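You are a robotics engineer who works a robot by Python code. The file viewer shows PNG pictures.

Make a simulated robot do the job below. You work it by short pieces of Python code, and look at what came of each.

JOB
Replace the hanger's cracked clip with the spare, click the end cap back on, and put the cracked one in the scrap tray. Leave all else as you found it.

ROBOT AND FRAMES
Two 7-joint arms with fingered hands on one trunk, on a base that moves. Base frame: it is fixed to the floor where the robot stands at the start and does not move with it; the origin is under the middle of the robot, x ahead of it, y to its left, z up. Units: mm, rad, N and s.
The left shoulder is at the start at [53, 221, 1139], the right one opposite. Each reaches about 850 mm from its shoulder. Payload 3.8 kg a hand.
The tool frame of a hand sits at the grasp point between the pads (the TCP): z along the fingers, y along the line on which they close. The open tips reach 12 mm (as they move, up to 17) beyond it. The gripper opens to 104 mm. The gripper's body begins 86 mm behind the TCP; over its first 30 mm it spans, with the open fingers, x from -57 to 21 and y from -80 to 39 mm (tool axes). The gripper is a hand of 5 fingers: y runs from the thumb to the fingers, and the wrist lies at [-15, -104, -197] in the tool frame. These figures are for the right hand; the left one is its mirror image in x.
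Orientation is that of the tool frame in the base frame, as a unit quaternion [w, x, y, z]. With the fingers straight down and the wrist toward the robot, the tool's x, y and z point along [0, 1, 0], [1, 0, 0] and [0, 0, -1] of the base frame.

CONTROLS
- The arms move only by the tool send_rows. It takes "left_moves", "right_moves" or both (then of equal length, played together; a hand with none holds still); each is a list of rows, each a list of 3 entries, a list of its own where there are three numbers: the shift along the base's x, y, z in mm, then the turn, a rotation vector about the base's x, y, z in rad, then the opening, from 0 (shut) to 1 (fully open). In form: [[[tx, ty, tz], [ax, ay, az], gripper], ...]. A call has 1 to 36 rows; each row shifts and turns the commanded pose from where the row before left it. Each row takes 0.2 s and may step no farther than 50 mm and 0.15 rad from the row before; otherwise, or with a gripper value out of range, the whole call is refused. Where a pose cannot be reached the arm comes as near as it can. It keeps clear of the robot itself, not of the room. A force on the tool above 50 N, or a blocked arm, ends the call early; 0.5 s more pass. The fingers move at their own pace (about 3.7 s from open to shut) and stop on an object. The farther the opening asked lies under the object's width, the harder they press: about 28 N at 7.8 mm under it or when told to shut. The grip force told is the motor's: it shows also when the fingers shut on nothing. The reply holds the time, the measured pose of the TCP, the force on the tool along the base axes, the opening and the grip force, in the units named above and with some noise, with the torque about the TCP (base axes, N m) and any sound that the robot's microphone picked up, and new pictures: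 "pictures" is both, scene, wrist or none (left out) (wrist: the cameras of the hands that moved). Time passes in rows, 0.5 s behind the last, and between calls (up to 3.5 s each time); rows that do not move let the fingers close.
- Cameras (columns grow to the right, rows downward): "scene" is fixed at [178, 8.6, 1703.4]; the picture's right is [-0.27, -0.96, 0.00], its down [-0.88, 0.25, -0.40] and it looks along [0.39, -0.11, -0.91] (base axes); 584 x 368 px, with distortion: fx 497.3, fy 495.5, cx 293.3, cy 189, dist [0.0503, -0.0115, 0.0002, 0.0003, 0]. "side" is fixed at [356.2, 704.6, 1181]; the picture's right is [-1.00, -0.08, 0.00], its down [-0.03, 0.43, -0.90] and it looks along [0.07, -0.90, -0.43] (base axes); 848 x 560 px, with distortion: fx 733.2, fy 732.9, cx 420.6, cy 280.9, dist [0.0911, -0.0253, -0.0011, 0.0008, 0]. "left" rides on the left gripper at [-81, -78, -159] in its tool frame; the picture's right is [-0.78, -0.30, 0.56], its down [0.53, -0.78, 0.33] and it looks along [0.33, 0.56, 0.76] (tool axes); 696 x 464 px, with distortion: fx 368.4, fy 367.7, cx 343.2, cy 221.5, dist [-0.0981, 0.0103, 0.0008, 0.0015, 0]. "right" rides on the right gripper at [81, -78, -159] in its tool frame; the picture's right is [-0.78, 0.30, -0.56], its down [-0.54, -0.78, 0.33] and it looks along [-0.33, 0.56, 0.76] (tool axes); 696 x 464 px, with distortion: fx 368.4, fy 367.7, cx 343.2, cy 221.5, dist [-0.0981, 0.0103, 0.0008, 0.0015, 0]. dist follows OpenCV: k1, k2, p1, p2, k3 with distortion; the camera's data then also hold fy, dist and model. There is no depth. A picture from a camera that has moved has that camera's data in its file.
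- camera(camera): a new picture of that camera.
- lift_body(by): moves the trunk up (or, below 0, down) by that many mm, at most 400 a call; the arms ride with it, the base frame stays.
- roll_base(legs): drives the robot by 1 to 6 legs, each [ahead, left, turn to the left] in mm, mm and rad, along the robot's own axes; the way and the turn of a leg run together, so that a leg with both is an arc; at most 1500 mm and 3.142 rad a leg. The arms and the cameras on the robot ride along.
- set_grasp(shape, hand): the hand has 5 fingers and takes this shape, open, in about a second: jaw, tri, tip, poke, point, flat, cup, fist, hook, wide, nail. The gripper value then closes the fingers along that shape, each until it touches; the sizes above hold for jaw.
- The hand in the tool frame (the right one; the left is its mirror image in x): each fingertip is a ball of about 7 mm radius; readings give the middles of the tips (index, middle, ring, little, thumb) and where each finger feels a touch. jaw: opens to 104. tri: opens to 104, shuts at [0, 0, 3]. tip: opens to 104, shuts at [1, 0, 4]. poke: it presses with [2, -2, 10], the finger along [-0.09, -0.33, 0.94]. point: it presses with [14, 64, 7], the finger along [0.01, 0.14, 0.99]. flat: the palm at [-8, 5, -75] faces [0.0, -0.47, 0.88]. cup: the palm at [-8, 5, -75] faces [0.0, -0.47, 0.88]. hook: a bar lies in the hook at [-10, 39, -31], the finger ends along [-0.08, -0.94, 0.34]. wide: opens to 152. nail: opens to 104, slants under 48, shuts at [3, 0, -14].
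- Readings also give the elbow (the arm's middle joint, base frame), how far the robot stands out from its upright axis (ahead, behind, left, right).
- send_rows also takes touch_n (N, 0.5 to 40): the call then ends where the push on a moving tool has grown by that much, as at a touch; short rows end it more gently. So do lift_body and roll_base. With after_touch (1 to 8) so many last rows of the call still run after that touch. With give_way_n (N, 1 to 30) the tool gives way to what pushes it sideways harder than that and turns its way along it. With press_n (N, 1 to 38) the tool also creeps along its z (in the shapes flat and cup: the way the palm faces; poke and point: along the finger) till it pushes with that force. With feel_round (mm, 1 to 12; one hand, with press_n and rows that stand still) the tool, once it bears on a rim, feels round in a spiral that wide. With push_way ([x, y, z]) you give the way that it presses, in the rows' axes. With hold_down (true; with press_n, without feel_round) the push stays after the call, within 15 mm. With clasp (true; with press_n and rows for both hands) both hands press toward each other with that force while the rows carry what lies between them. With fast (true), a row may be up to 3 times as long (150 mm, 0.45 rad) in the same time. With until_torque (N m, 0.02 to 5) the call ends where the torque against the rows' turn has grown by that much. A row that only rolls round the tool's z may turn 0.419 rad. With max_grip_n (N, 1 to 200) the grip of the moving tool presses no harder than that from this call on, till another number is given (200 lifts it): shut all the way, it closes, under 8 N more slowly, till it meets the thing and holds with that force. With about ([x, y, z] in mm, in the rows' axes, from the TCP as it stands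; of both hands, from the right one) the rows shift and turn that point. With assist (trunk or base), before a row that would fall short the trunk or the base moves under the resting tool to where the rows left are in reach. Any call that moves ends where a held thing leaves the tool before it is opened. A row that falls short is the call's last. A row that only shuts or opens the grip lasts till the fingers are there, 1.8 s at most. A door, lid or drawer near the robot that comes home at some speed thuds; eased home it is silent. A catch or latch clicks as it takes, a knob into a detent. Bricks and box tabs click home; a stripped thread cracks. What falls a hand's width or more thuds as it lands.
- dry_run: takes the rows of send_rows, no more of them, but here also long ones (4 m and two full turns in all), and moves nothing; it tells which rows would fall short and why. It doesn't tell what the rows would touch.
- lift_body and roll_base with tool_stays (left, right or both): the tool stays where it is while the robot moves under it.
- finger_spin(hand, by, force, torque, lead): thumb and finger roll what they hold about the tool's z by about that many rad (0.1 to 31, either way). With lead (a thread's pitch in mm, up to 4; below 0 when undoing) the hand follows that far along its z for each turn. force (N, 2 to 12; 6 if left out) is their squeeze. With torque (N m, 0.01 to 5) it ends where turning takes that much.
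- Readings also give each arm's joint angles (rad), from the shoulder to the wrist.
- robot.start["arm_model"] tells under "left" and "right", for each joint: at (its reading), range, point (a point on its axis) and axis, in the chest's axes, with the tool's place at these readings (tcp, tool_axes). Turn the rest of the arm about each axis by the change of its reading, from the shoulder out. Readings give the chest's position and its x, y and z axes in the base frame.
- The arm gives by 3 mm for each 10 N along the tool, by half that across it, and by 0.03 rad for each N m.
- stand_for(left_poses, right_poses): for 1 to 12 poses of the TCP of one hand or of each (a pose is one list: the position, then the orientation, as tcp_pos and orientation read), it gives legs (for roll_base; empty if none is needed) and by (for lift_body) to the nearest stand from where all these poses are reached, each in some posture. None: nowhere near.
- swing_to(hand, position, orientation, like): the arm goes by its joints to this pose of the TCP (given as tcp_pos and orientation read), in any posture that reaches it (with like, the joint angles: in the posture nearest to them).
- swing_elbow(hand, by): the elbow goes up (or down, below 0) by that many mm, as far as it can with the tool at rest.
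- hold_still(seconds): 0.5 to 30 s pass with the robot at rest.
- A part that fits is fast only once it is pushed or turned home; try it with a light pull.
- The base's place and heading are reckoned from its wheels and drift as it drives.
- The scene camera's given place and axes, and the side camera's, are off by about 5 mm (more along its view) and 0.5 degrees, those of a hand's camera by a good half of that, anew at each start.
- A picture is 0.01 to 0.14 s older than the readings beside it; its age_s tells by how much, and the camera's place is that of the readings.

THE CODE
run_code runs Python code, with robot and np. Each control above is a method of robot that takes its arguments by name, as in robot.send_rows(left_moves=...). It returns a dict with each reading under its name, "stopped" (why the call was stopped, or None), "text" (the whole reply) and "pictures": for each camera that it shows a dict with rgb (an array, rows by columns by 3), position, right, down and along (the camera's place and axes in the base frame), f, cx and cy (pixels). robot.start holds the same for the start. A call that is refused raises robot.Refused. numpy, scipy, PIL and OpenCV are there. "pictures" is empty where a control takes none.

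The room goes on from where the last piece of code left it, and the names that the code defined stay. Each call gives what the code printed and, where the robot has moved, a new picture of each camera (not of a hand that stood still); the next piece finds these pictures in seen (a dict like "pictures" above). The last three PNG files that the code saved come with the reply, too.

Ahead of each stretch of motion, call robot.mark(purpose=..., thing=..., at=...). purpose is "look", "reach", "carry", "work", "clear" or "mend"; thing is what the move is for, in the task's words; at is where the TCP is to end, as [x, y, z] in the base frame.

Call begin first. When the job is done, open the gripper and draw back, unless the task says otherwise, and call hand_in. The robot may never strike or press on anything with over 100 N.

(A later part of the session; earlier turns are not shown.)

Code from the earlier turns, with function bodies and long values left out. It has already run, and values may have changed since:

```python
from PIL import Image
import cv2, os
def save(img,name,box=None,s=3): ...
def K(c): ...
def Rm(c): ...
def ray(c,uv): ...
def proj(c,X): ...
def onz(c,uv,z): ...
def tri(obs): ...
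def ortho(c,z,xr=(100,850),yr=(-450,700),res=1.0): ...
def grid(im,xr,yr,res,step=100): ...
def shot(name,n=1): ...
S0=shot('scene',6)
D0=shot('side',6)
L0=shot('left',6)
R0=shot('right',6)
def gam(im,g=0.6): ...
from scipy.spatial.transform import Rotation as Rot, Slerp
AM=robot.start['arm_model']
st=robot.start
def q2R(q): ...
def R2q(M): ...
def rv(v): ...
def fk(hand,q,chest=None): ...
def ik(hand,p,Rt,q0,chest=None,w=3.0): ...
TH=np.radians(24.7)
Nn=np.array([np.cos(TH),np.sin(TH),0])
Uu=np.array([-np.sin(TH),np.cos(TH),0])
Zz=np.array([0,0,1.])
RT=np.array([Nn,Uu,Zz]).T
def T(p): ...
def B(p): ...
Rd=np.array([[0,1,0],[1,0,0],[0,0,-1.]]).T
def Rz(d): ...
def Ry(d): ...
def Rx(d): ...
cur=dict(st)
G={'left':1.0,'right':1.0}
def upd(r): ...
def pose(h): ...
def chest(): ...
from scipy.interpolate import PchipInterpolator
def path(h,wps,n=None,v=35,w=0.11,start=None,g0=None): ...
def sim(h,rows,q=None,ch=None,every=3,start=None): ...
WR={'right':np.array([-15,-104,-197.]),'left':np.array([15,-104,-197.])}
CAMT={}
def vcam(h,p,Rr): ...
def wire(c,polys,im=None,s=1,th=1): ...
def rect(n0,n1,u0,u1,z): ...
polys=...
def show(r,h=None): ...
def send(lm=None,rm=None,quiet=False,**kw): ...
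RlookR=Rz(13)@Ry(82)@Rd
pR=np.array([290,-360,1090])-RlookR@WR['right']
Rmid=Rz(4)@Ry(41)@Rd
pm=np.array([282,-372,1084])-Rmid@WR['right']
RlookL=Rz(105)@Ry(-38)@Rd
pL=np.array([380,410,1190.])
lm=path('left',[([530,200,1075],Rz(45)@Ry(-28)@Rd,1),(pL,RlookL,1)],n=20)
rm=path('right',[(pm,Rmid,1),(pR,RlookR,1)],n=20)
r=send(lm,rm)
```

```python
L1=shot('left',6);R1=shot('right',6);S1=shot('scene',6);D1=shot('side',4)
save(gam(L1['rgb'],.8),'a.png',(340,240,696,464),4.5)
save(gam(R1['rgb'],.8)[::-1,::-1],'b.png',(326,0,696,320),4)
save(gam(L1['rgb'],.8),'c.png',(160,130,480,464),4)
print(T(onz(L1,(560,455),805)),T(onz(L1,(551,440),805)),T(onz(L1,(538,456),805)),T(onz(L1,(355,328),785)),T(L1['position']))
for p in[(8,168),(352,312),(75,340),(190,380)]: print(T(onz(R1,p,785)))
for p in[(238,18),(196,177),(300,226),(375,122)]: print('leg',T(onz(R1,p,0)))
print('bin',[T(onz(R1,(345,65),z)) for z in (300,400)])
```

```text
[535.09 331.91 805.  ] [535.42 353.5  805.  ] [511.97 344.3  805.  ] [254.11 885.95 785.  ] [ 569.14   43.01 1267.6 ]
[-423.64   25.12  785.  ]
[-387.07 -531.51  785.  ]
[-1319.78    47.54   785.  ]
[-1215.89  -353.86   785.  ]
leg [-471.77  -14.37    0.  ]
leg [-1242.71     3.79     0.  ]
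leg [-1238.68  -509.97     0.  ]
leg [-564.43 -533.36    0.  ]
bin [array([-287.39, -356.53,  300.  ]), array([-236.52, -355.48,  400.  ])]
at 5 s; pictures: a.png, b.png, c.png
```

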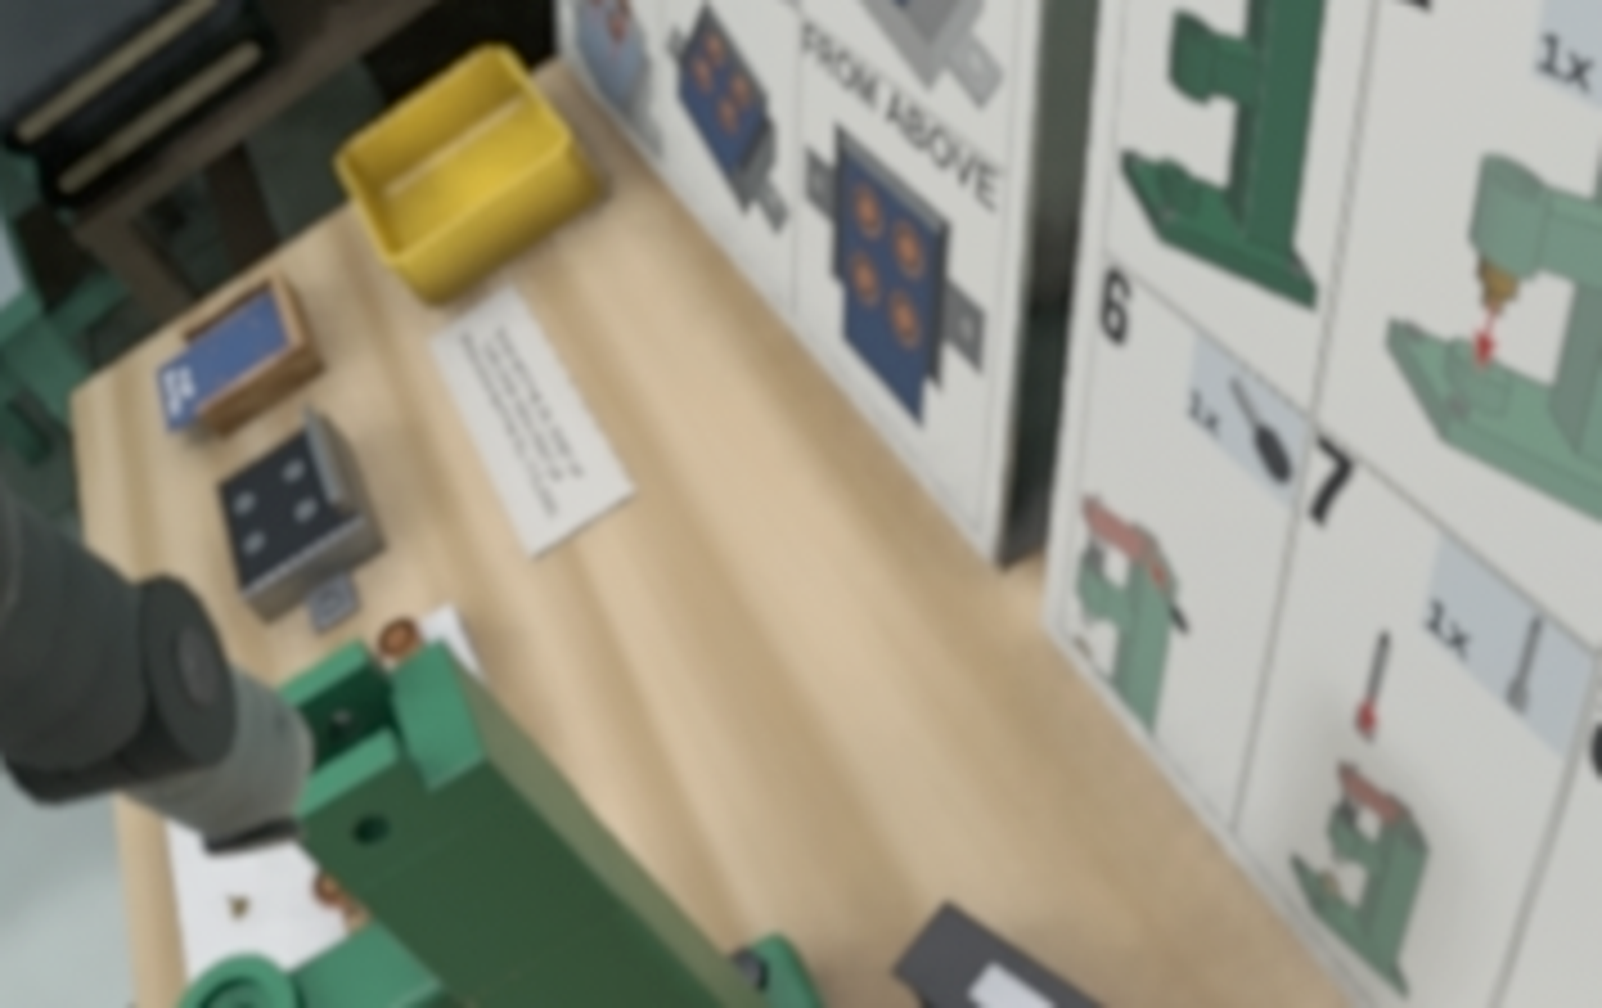

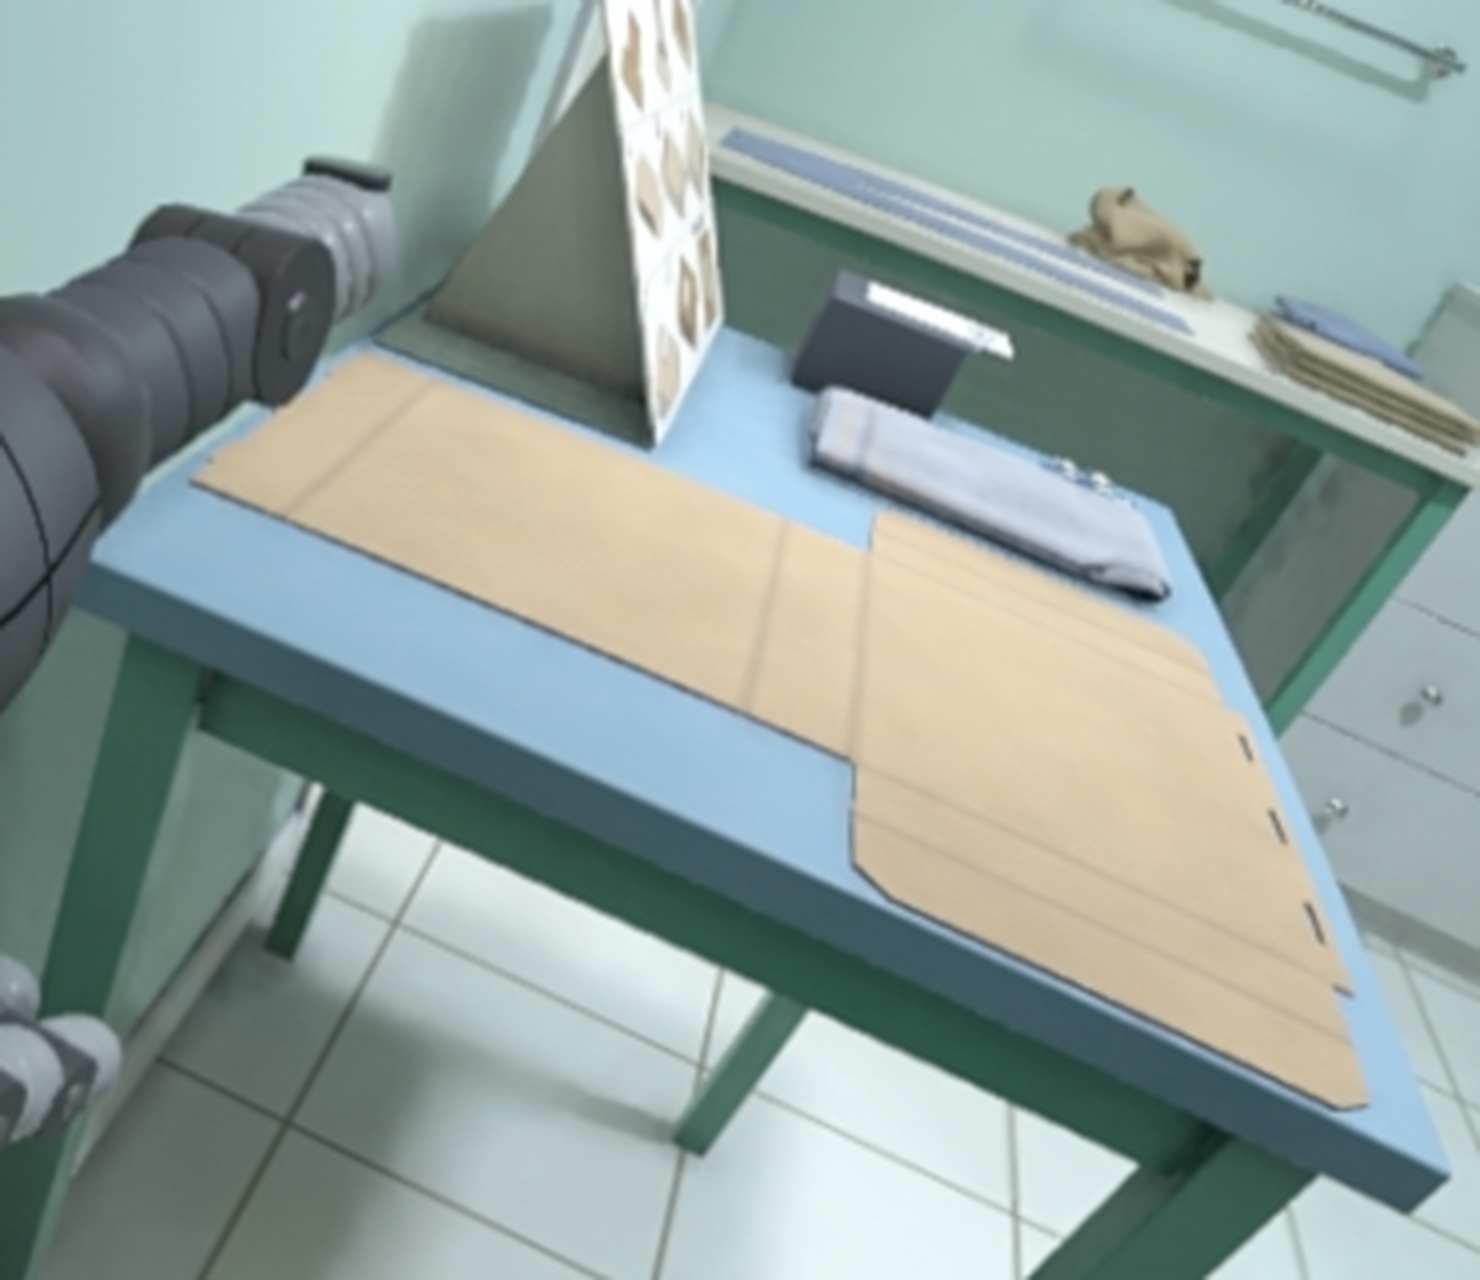

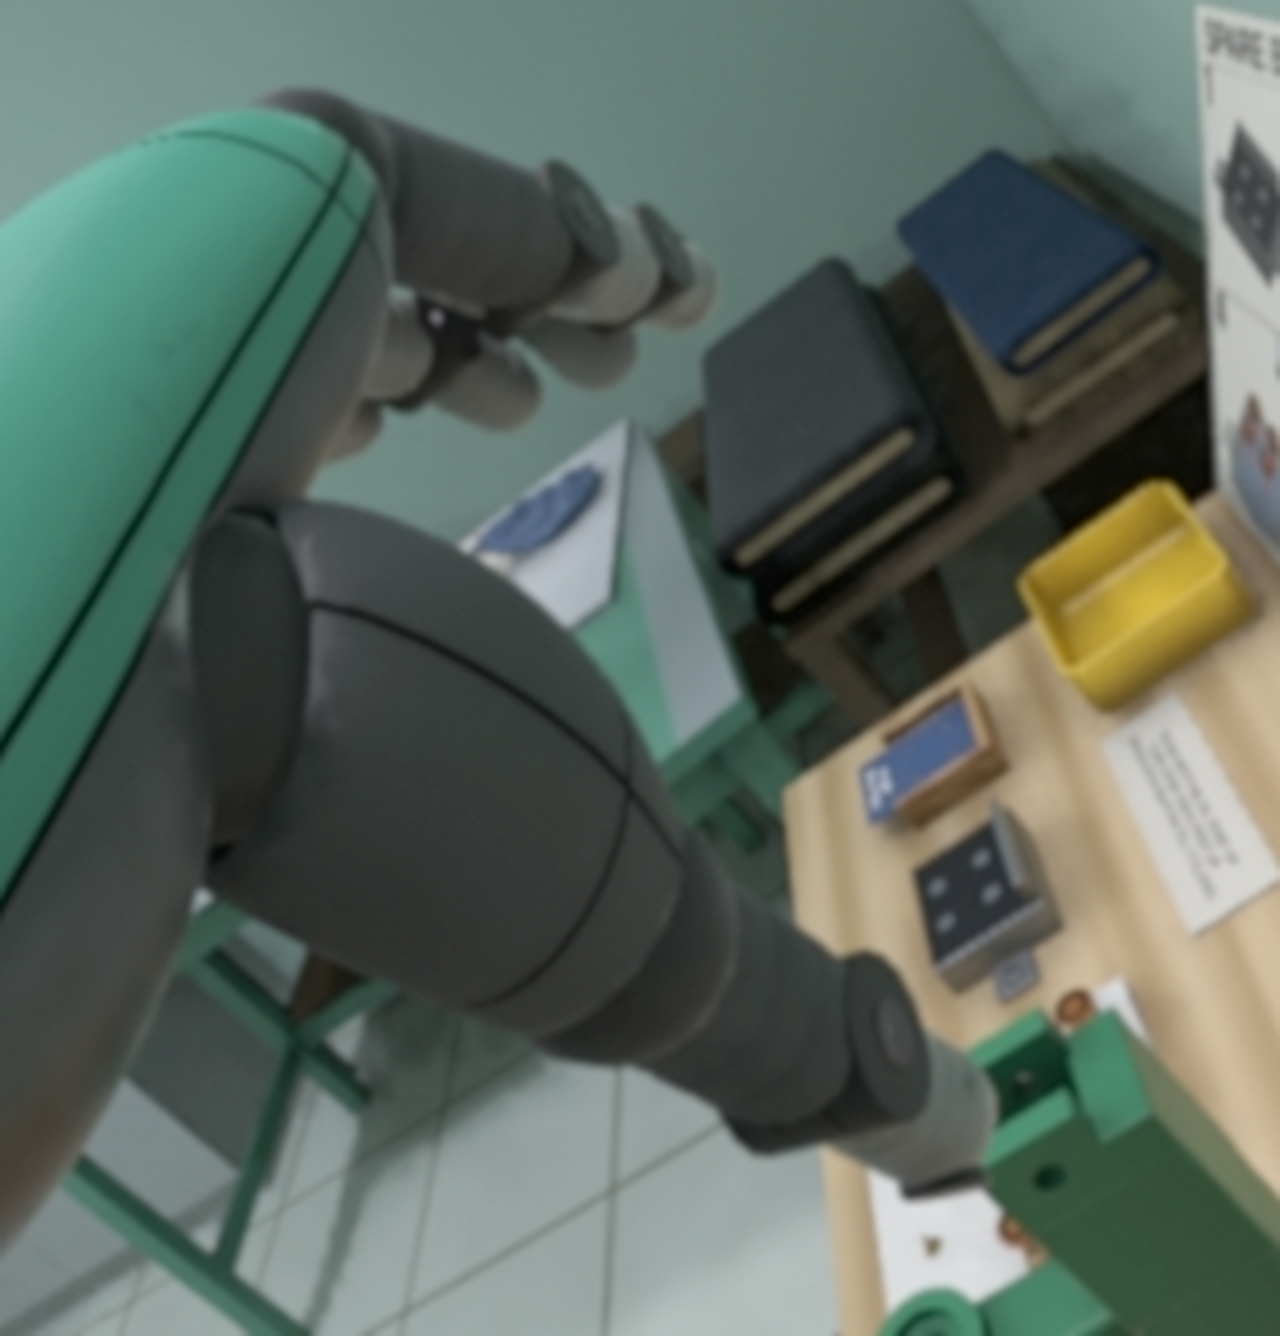

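```python
for a,b in[((653,491),(428,408)),((668,506),(426,402)),((726,473),(408,423)),((741,486),(406.5,417.5)),((710,553),(422,387)),((788,529),(404,402))]:
    X,e=tri([(D1,a),(L1,b)]);print(T(X),e)
print('rod',T(tri([(D0,(412,336)),(S0,(85,305))])[0]),'rodfoot',T(onz(D0,(413,498),788)))
print('clip',[T(onz(L1,p,806)) for p in[(550.3,440),(538.3,455.5),(584,463),(559.5,453.5),(555.3,459)]])
print('board foot',[T(onz(L1,p,785)) for p in[(572,380),(638,463),(562,366)]],[T(onz(S1,p,785)) for p in[(0,322),(100,248)]])
print('board top',T(onz(L1,(590,164),1000)),T(onz(L1,(590,164),1050)),T(onz(L1,(590,164),1100)))
print('press base',T(onz(L1,(513,447),797)),T(onz(L1,(522,463),797)))
Rg=Rz(-44)@Rd
pc=B([533,320,795])
for z in(795,950,1090):
  for q0 in([0.5,1.5,-0.5,1.8,0,-1,0.5],[1.0,0.5,0,1.8,0,-1.8,0.5],[1.5,1.0,-1,1.8,1,-1.5,0.5]):
    p=pc.copy();p[2]=z;q,e=ik('left',p,Rg,np.array(q0),chest());pts=fk('left',q,chest())[2];print(z,q,round(e,1),T(pts[3]),T(pts[5]))
```

```text
[463.77 317.18 991.91] [1.0, 1.0]
[463.48 325.38 991.76] [1.0, 1.0]
[435.02 317.71 990.78] [4.4, 4.4]
[434.67 325.14 990.55] [4.4, 4.4]
[463.58 347.34 990.62] [1.1, 1.1]
[434.91 346.98 989.57] [4.9, 4.9]
rod [478.04  80.84 935.97] rodfoot [472.55  74.5  788.  ]
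clip [array([534.77, 353.28, 806.  ]), array([512.7, 344. , 806. ]), array([553.14, 309.64, 806.  ]), array([535.59, 333.13, 806.  ]), array([528.06, 329.98, 806.  ])]
board foot [array([602.52, 425.14, 785.  ]), array([600.85, 292.03, 785.  ]), array([604.34, 453.44, 785.  ])] [array([614.19, 236.17, 785.  ]), array([619.09,  31.68, 785.  ])]
board top [ 791.91  503.89 1000.  ] [ 750.29  417.77 1050.  ] [ 708.66  331.66 1100.  ]
press base [488.3  376.58 797.  ] [489.32 351.89 797.  ]
795 [ 0.05  1.99 -0.82  1.65  0.03  0.67  1.19] 0.0 [ 284.55  416.56 1233.19] [509.07 422.8  992.31]
795 [ 0.22  0.4   0.91  1.65  0.91 -1.95 -1.35] 0.0 [231.4  286.03 879.94] [509.12 422.87 992.28]
795 [ 1.72  1.86 -1.99  1.65  2.23 -0.88 -1.35] 0.0 [ 210.85  463.36 1125.96] [509.12 422.86 992.28]
950 [ 0.27  2.34 -0.87  1.76  0.07  0.9   1.36] 0.0 [ 234.31  384.88 1324.92] [ 509.06  422.8  1147.31]
950 [ 0.13  0.8   0.87  1.76  1.37 -1.99 -0.92] 0.0 [249.85 375.98 949.67] [ 509.13  422.85 1147.29]
950 [ 1.83  1.96 -1.61  1.76  2.09 -1.28 -1.04] 0.0 [ 183.55  468.67 1127.91] [ 509.13  422.86 1147.29]
1090 [ 1.18  1.98 -0.81  1.65  2.33 -1.44 -0.97] 0.0 [ 192.5   459.66 1204.48] [ 509.14  422.84 1287.3 ]
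1090 [ 0.17  1.2   0.86  1.65  1.71 -1.99 -0.7 ] 0.0 [ 278.16  423.9  1052.51] [ 509.13  422.84 1287.3 ]
1090 [ 0.17  1.2   0.86  1.65  1.71 -1.99 -0.7 ] 0.0 [ 278.16  423.9  1052.51] [ 509.13  422.84 1287.3 ]
at 5 s; pictures: none, as the robot has not moved
```

```python
def Rtool(yaw=0,lean=0,pitch=0):
    # yaw rel. table; lean>0: hand leans to its left; pitch>0: flatter hand
    return RT@Rz(yaw)@Rx(-lean)@Ry(-pitch)@Rd
print(T(Rtool(0,20)@WR['left']))
def swivel(h,p,Rt,ch,n=60,seed=0):
    rg=np.array(AM[h]['range']);rs=np.random.RandomState(seed);out=[]
    for i in range(n):
        q,e=ik(h,p,Rt,rs.uniform(rg[:,0],rg[:,1]),ch)
        if e<0.5:
            pts=fk(h,q,ch)[2];out.append((pts[3][2],q,T(pts[3]),np.min(np.minimum(q-rg[:,0],rg[:,1]-q))))
    out.sort(key=lambda a:a[0]);last=-1e9
    for z,q,el,m in out:
        if z-last>35: print('  ',q,el.round(),'m%.2f'%m);last=z
keys={'cap':('left',B([323,-140,800]),Rtool(0,20)),'clip':('left',B([315,-192,800]),Rtool(0,15,5)),'tray':('left',B([545,-20,810]),Rtool(0,15,5)),'spare':('left',B([533,320,800]),Rtool(-68,15,5)),'hold':('right',B([325,-360,800]),Rtool(0,-5))}
for dz in(0,120):
    c,C=chest();ch=(c+[0,0,dz],C)
    for k,(h,p,Rt) in keys.items(): print(dz,k);swivel(h,p,Rt,ch,40)
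lp=[list(map(float,v[1]))+R2q(v[2]) for v in keys.values() if v[0]=='left'];rp=[list(map(float,keys['hold'][1]))+R2q(keys['hold'][2])]
print(robot.stand_for(left_poses=lp,right_poses=rp)['text'])
```

```text
[-104.     81.47  179.99]
0 cap
   [-0.03  0.22 -0.82  2.35 -0.5  -1.55  1.27] [132. 231. 849.] m0.16
   [ 0.47  0.53 -1.17  2.35 -0.19 -1.72  1.74] [279. 252. 889.] m0.16
   [ 1.16  0.61 -1.73  2.35  0.2  -1.72  2.28] [397. 218. 998.] m0.16
   [ 1.35  0.57 -1.88  2.35 -2.84  1.68 -0.72] [ 416.  200. 1035.] m0.02
   [ 1.7   0.42 -2.15  2.35 -2.65  1.56 -0.43] [ 434.  151. 1117.] m0.16
   [ 2.28 -0.13 -2.48  2.35  0.77 -1.13 -2.98] [ 351.   21. 1271.] m0.02
0 clip
   [ 0.1   0.04 -0.96  2.14 -0.69 -1.64  1.28] [138. 167. 845.] m0.36
   [-0.31 -0.31 -0.78  2.14 -0.99 -1.28  0.96] [  3. 123. 885.] m0.09
   [ 0.98  0.34 -1.57  2.14  0.07 -1.91  2.08] [362. 152. 946.] m0.10
   [ 1.25  0.31 -1.77  2.14 -2.84  1.87 -0.82] [ 397.  129. 1002.] m0.02
   [ 1.61  0.19 -2.02  2.14 -2.55  1.72 -0.51] [ 416.   84. 1093.] m0.29
   [ 2.02 -0.07 -2.26  2.14 -2.25  1.42 -0.19] [ 380.   20. 1204.] m0.30
0 tray
   [ 0.11  0.07 -0.04  2.16 -0.09 -1.35  0.59] [164. 188. 845.] m0.36
   [ 0.24  0.67 -0.37  2.16  0.16 -1.33  1.16] [258. 316. 906.] m0.36
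   [ 0.58  1.02 -0.8   2.16 -2.84  1.25 -1.6 ] [323. 357. 991.] m0.02
   [ 0.9   1.12 -1.16  2.16  0.35 -1.2   1.7 ] [ 348.  360. 1035.] m0.36
   [ 1.57  1.13 -1.9   2.16  0.42 -1.1   1.97] [ 380.  347. 1107.] m0.36
   [ 1.89  1.05 -2.25  2.16 -2.7   1.04 -1.02] [ 393.  330. 1146.] m0.16
   [-0.84  2.46  0.37  2.16 -2.7   0.86 -0.56] [ 407.  249. 1244.] m0.10
0 spare
   [-0.    0.79  0.66  1.38  1.5  -1.74 -1.12] [227. 381. 943.] m0.27
   [-0.18  0.95  0.58  1.38  1.73 -1.56 -1.13] [219. 414. 981.] m0.44
   [-0.41  1.13  0.53  1.38  2.   -1.38 -1.18] [ 222.  440. 1031.] m0.63
   [ 1.53  0.28  1.9   1.38 -1.14 -1.99 -2.35] [ 429.  165. 1077.] m0.02
   [ 1.42  1.69 -1.8   1.38 -0.54  1.09  1.69] [ 256.  449. 1134.] m0.76
   [ 0.26  1.74 -0.83  1.38 -0.26  1.03  1.53] [ 279.  436. 1169.] m0.82
   [-0.38  1.97 -0.54  1.38  0.23  1.03  1.24] [ 323.  397. 1212.] m0.59
0 hold
   [ 0.12 -0.01  0.14  2.17  0.39 -1.6  -0.43] [ -25. -232.  845.] m0.35
   [ 0.14  0.75 -0.2   2.17  0.76 -1.22  0.15] [ -99. -411.  919.] m0.35
   [ 0.24  0.97 -0.37  2.17  0.83 -1.07  0.31] [-102. -454.  966.] m0.35
   [ 0.55  1.2  -0.76  2.17 -2.26  0.88 -2.64] [ -91. -493. 1031.] m0.35
   [ 1.    1.29 -1.26  2.17 -2.25  0.76 -2.51] [ -78. -508. 1074.] m0.35
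   [ 1.97  1.22 -2.31  2.17 -2.29  0.55 -2.22] [ -43. -517. 1148.] m0.25
   [-0.9   2.06  0.51  2.17 -2.4   0.44 -1.99] [ -17. -511. 1190.] m0.25
120 cap
   [-0.09  0.3  -0.81  2.05 -0.54 -1.21  1.48] [125. 257. 976.] m0.46
   [ 0.61  0.59 -1.48  2.05 -0.22 -1.45  2.07] [ 306.  256. 1027.] m0.46
   [ 1.54  0.24 -2.39  2.05 -2.84  1.41 -0.24] [ 417.  107. 1185.] m0.02
120 clip
   [ 0.04  0.12 -0.95  1.86 -0.71 -1.35  1.52] [133. 195. 965.] m0.52
   [-0.34 -0.26 -0.62  1.86 -1.   -0.98  1.18] [   5.  140. 1001.] m0.14
   [ 1.31  0.17 -2.13  1.86 -2.84  1.6  -0.53] [ 389.   91. 1125.] m0.02
   [ 1.57 -0.05 -2.37  1.86 -2.58  1.47 -0.25] [ 386.   28. 1194.] m0.20
120 tray
   [-0.   -0.04  0.01  1.88 -0.15 -0.96  0.53] [122. 174. 965.] m0.36
   [ 0.14  0.6  -0.46  1.88 -0.03 -1.02  1.24] [ 228.  307. 1009.] m0.63
   [ 0.43  0.87 -0.87  1.88  0.04 -1.02  1.6 ] [ 297.  337. 1065.] m0.63
   [ 0.77  0.98 -1.29  1.88  0.09 -1.    1.85] [ 341.  337. 1111.] m0.63
   [ 1.22  0.99 -1.82  1.88  0.13 -0.98  2.11] [ 381.  319. 1162.] m0.63
120 spare
   [ 0.13  0.67  0.56  1.06  1.32 -1.63 -1.41] [ 242.  345. 1038.] m0.38
   [ 0.01  0.86  0.3   1.06  1.68 -1.43 -1.4 ] [ 239.  384. 1073.] m0.57
   [ 1.18  0.33  1.95  1.06 -0.81 -1.86 -2.25] [ 396.  196. 1111.] m0.15
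   [1.37 0.43 2.2  1.06 1.98 1.71 0.79] [ 415.  211. 1154.] m0.30
   [ 0.58  1.39 -1.19  1.06 -0.37  1.03  1.42] [ 299.  417. 1191.] m0.98
120 hold
   [-0.    0.01  0.12  1.91  0.43 -1.24 -0.55] [ -60. -222.  965.] m0.41
   [ 0.07  0.67 -0.33  1.91  0.66 -0.92  0.04] [-108. -385. 1022.] m0.61
   [ 0.27  0.93 -0.65  1.91  0.69 -0.75  0.31] [ -95. -445. 1073.] m0.61
   [ 0.53  1.06 -1.    1.91 -2.47  0.64 -2.61] [ -76. -476. 1112.] m0.39
   [ 0.93  1.13 -1.47  1.9  -2.54  0.53 -2.36] [ -49. -497. 1153.] m0.32
   [ 1.4   1.09 -2.02  1.91  0.45 -0.44  1.14] [ -13. -509. 1196.] m0.54
   [ 1.71  0.97 -2.41  1.9   0.19 -0.38  1.57] [  26. -508. 1235.] m0.15
legs: [[0.0, 75.0, 0.0]]
by: 0.0
at 5 s; pictures: scene, side
```

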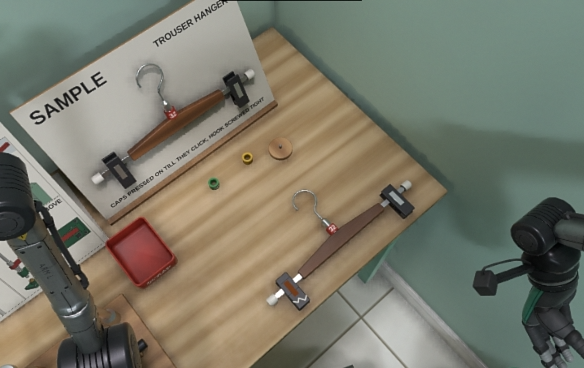

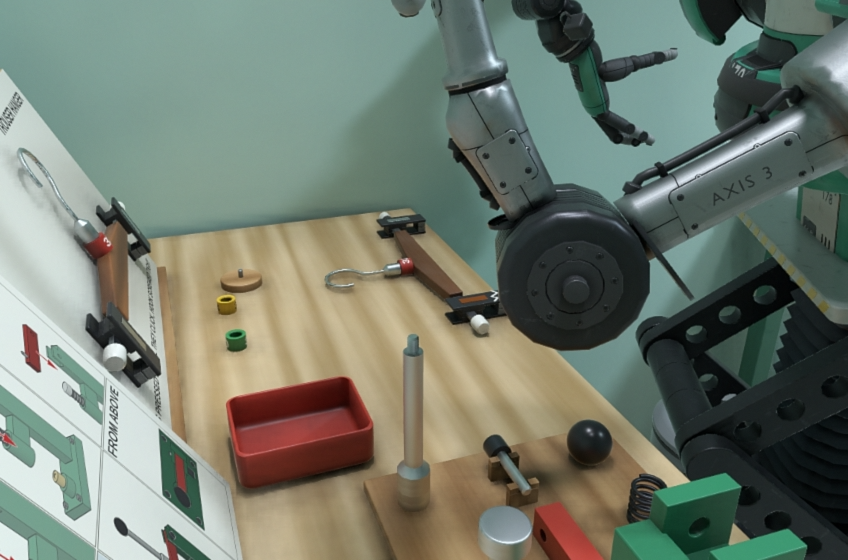

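```python
for dz in(0,-130):
  for k,(h,p,Rt) in keys.items():
    print(dz,k,robot.stand_for(**{h+'_poses':[list(map(float,p+[0,0,dz]))+R2q(Rt)]})['text'].replace('\n',' '))
lm=path('left',[(B([470,20,1050]),Rtool(30,10,10),1),(B([323,-140,880]),Rtool(0,20),1),(B([323,-140,800]),Rtool(0,20),1)])
print(robot.dry_run(left_moves=lm)['text'])
```

```text
0 cap legs: [] by: 0.0
0 clip legs: [] by: 0.0
0 tray legs: [] by: 0.0
0 spare legs: [] by: -100.0
0 hold legs: [] by: 0.0
-130 cap legs: [] by: 0.0
-130 clip legs: [] by: 0.0
-130 tray legs: [] by: 0.0
-130 spare legs: [] by: -100.0
-130 hold legs: [] by: 0.0
left hand would fall short: row 9, 10, 11, 12, 13, 14, 15, 16, 17, 18, 19 (row 9: the arm would meet the robot's body; short by 25.0 mm and 0.105 rad; another posture of the arm reaches the last pose; with assist the robot looks for a place from which the rows are in reach)
left fingertips at the last pose, as now bent (base frame): [[408.0, 26.0, 798.0], [402.0, 40.0, 792.0], [396.0, 57.0, 790.0], [384.0, 74.0, 802.0], [299.0, -18.0, 797.0]]
at 5 s; pictures: scene, side
```

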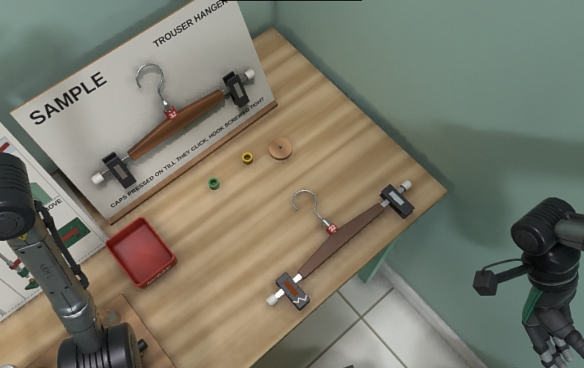

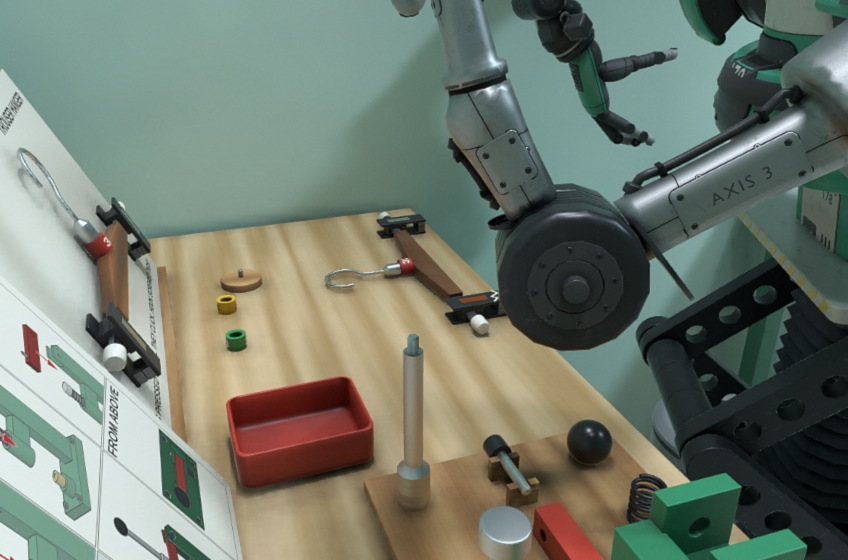

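```python
for yaw in(-30,-50,-68):
  for lean,pit in((0,0),(15,5),(10,10)):
    p=B([533,320,800]);print(yaw,lean,pit,robot.stand_for(left_poses=[list(map(float,p))+R2q(Rtool(yaw,lean,pit))])['text'].replace('\n',' '))
lm=path('left',[(B([530,300,1150]),Rtool(0,5,15),1),(B([533,320,1100]),Rtool(-68,12,8),1),(B([533,320,800]),Rtool(-68,12,8),1)],n=30)
print(robot.dry_run(left_moves=lm)['text'])
sim('left',lm)
```

```text
-30 0 0 legs: [] by: 0.0
-30 15 5 legs: [] by: 0.0
-30 10 10 legs: [] by: 0.0
-50 0 0 legs: [] by: 0.0
-50 15 5 legs: [] by: 0.0
-50 10 10 legs: [] by: 0.0
-68 0 0 legs: [] by: 0.0
-68 15 5 legs: [] by: -100.0
-68 10 10 legs: [] by: -100.0
every row is in reach
left fingertips at the last pose, as now bent (base frame): [[390.0, 470.0, 805.0], [402.0, 481.0, 801.0], [414.0, 494.0, 802.0], [423.0, 511.0, 817.0], [307.0, 551.0, 789.0]]
0 e0.0 [ 1.03  0.07 -0.06  2.01 -1.68 -1.97  0.24] elb [371.  93. 975.] wr [ 459.   23. 1284.] tcp [ 516.  218. 1191.]
3 e0.0 [ 1.01  0.03  0.08  2.24 -1.38 -1.9   0.  ] elb [366.  89. 970.] wr [ 412.   86. 1296.] tcp [ 521.  244. 1182.]
6 e0.0 [ 1.1   0.    0.33  2.37 -1.   -1.93 -0.34] elb [377.  81. 990.] wr [ 377.  171. 1307.] tcp [ 525.  270. 1172.]
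9 e0.0 [ 1.39 -0.11  0.69  2.34 -0.84 -1.99 -0.81] elb [ 395.   48. 1065.] wr [ 367.  263. 1313.] tcp [ 528.  290. 1160.]
12 e0.0 [ 1.86 -0.17  1.08  2.18 -1.04 -1.99 -1.36] elb [ 394.   37. 1193.] wr [ 384.  345. 1311.] tcp [ 530.  302. 1147.]
15 e0.0 [ 2.19 -0.06  1.34  1.95 -1.31 -1.99 -1.75] elb [ 382.   80. 1276.] wr [ 421.  406. 1306.] tcp [ 532.  311. 1136.]
18 e0.0 [ 2.39  0.09  1.56  1.69 -1.6  -1.99 -1.99] elb [ 371.  136. 1317.] wr [ 476.  447. 1295.] tcp [ 533.  318. 1121.]
21 e0.0 [ 2.48  0.24  1.76  1.47 -1.87 -1.99 -2.16] elb [ 369.  181. 1325.] wr [ 532.  461. 1270.] tcp [ 533.  320. 1097.]
24 e0.0 [ 2.36  0.29  1.87  1.55 -1.83 -1.86 -2.3 ] elb [ 391.  185. 1294.] wr [ 532.  461. 1182.] tcp [ 533.  320. 1009.]
27 e0.0 [ 2.1   0.45  2.13  1.5  -1.71 -1.66 -2.46] elb [ 422.  213. 1217.] wr [ 532.  461. 1030.] tcp [533. 320. 857.]
29 e0.0 [ 1.98  0.52  2.24  1.42 -1.66 -1.59 -2.49] elb [ 428.  227. 1181.] wr [532. 461. 974.] tcp [533. 320. 800.]
at 5 s; pictures: scene, side
```

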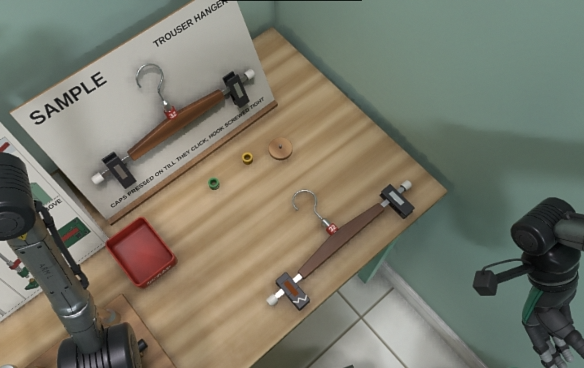

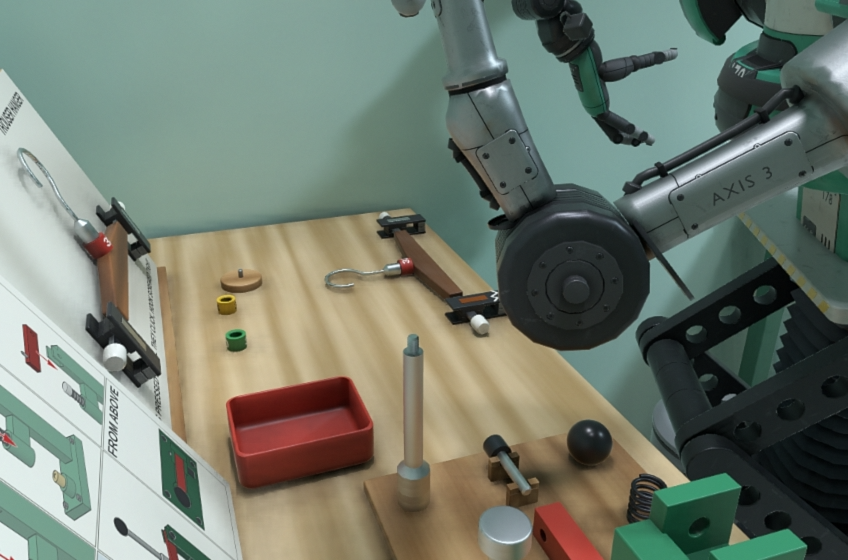

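```python
robot.mark(purpose='reach',thing='the hanger and its end cap',at=B([323,-148,800]).tolist())
r=robot.lift_body(by=120);show(r)
print(robot.camera(camera='scene')['pictures']['scene']['position'])
```

```text
stopped: None t 6.5
  left_tcp_pos [379.8, 409.9, 1308.8]
  left_orientation [-0.044, -0.122, 0.937, 0.323]
  left_contact_force [0.3, 0.2, 0.2]
  left_wrist_torque [0.01, 0.02, 0.01]
  left_opening 103.6
  left_grasp_force 0.0
  left_shape jaw
  left_fingertips [[-5.8, 58.1, 2.8], [10.7, 59.0, 3.8], [28.2, 60.0, 0.0], [43.1, 56.9, -18.6], [-0.1, -58.9, 2.4]]
  left_joint angles [0.941, -0.108, 0.037, 1.861, -1.803, -1.845, 0.401]
  left_elbow [269.5, 192.6, 1110.5]
  right_tcp_pos [111.7, -385.1, 1079.2]
  right_orientation [-0.41, 0.47, 0.591, -0.512]
  right_contact_force [-0.7, -0.7, -0.1]
  right_wrist_torque [-0.01, 0.0, -0.01]
  right_opening 103.8
  right_grasp_force 0.1
  right_shape jaw
  right_fingertips [[5.9, 58.6, 2.8], [-10.7, 59.2, 4.2], [-27.9, 59.2, -0.2], [-42.6, 56.2, -19.5], [0.4, -59.1, 1.4]]
  right_joint angles [0.161, 1.981, -0.476, 2.306, 1.929, -1.794, 0.318]
  right_elbow [32.3, -496.4, 1369.5]
  trunk travel left (down, up) [-337.0, 119.0]
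  robot x, y, heading [3.2, 1.0, -0.005]
  stands out [472.0, 371.0, 469.0, 571.0]
  chest position [-18.3, -1.1, 1266.7]
  chest axes [[0.9992, 0.0, -0.0394], [0.0, 1.0, 0.0002], [0.0394, -0.0002, 0.9992]]
[ 178.     8.6 1703.4]
at 7 s; pictures: scene, right, left, side
```

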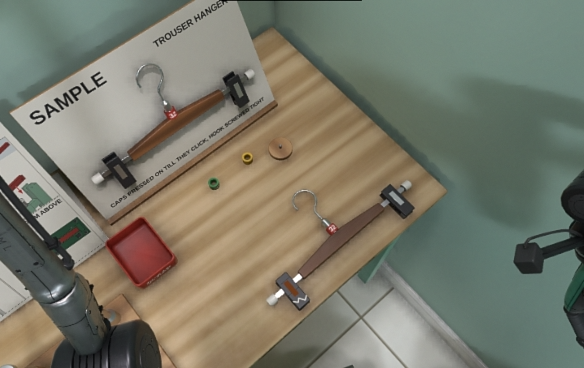

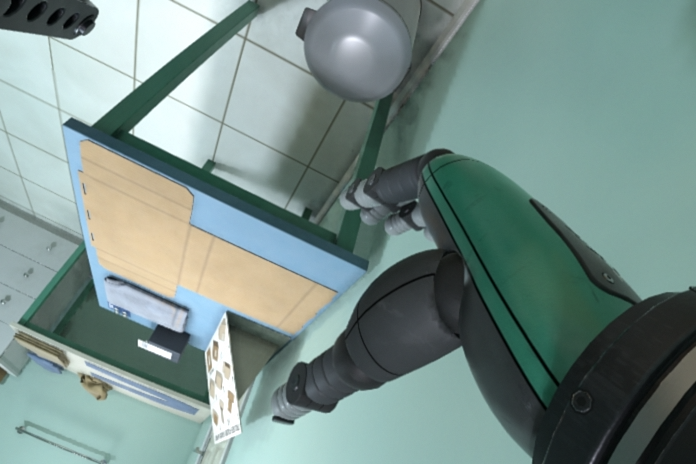

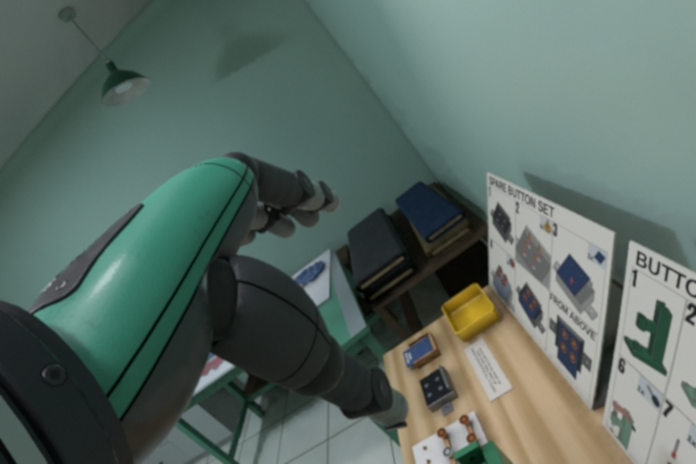

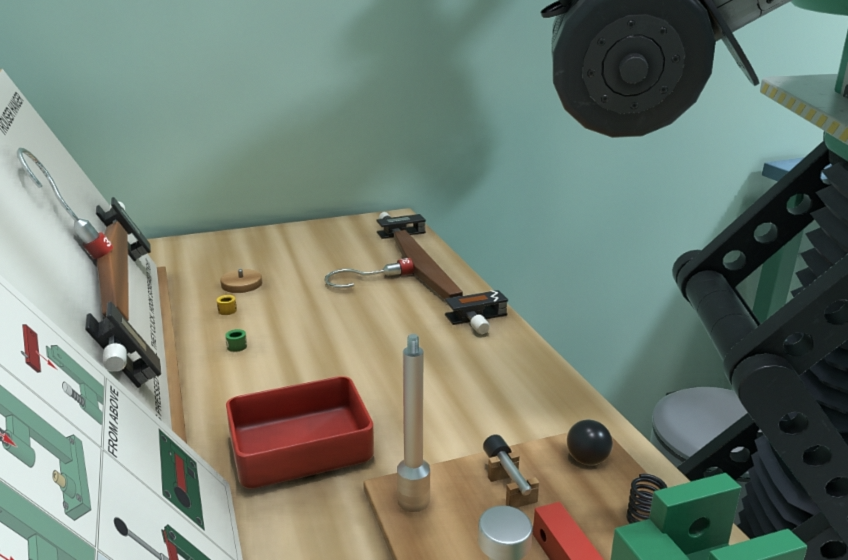

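```python
S2=shot('scene',8);D2=shot('side',8);L2=shot('left',3);R2=shot('right',3)
def zoom(c,box,s,g=0.7,step=10,polys=None,pts=None,ticks=True):
    x0,y0,x1,y1=box
    im=cv2.resize(gam(c['rgb'],g),None,fx=s,fy=s,interpolation=cv2.INTER_CUBIC)
    if polys: im=wire(c,polys,im,s)
    if pts is not None:
        for uv in (proj(c,pts)+.5)*s-.5: cv2.drawMarker(im,(int(uv[0]),int(uv[1])),(255,0,0),cv2.MARKER_CROSS,12,1)
    im=im[y0*s:y1*s,x0*s:x1*s].copy()
    if ticks:
      for x in range((x0//step+1)*step,x1,step):
        X=int((x-x0+.5)*s);cv2.putText(im,str(x),(X-14,12),0,.42,(255,255,0),1)
        for y in range((y0//step+1)*step,y1,step):
            Y=int((y-y0+.5)*s);cv2.circle(im,(X,Y),1,(0,255,255),-1)
      for y in range((y0//step+1)*step,y1,step): cv2.putText(im,str(y),(0,int((y-y0+.5)*s)+4),0,.42,(255,255,0),1)
    return im
def sv(im,n): Image.fromarray(im).save(n+'.png')
sv(zoom(D2,(432,278,520,342),14),'a')
sv(zoom(R0,(170,95,295,210),9),'b')
sv(zoom(S2,(258,260,320,316),16),'c')
```

```text
at 7 s; pictures: a.png, b.png, c.png
```

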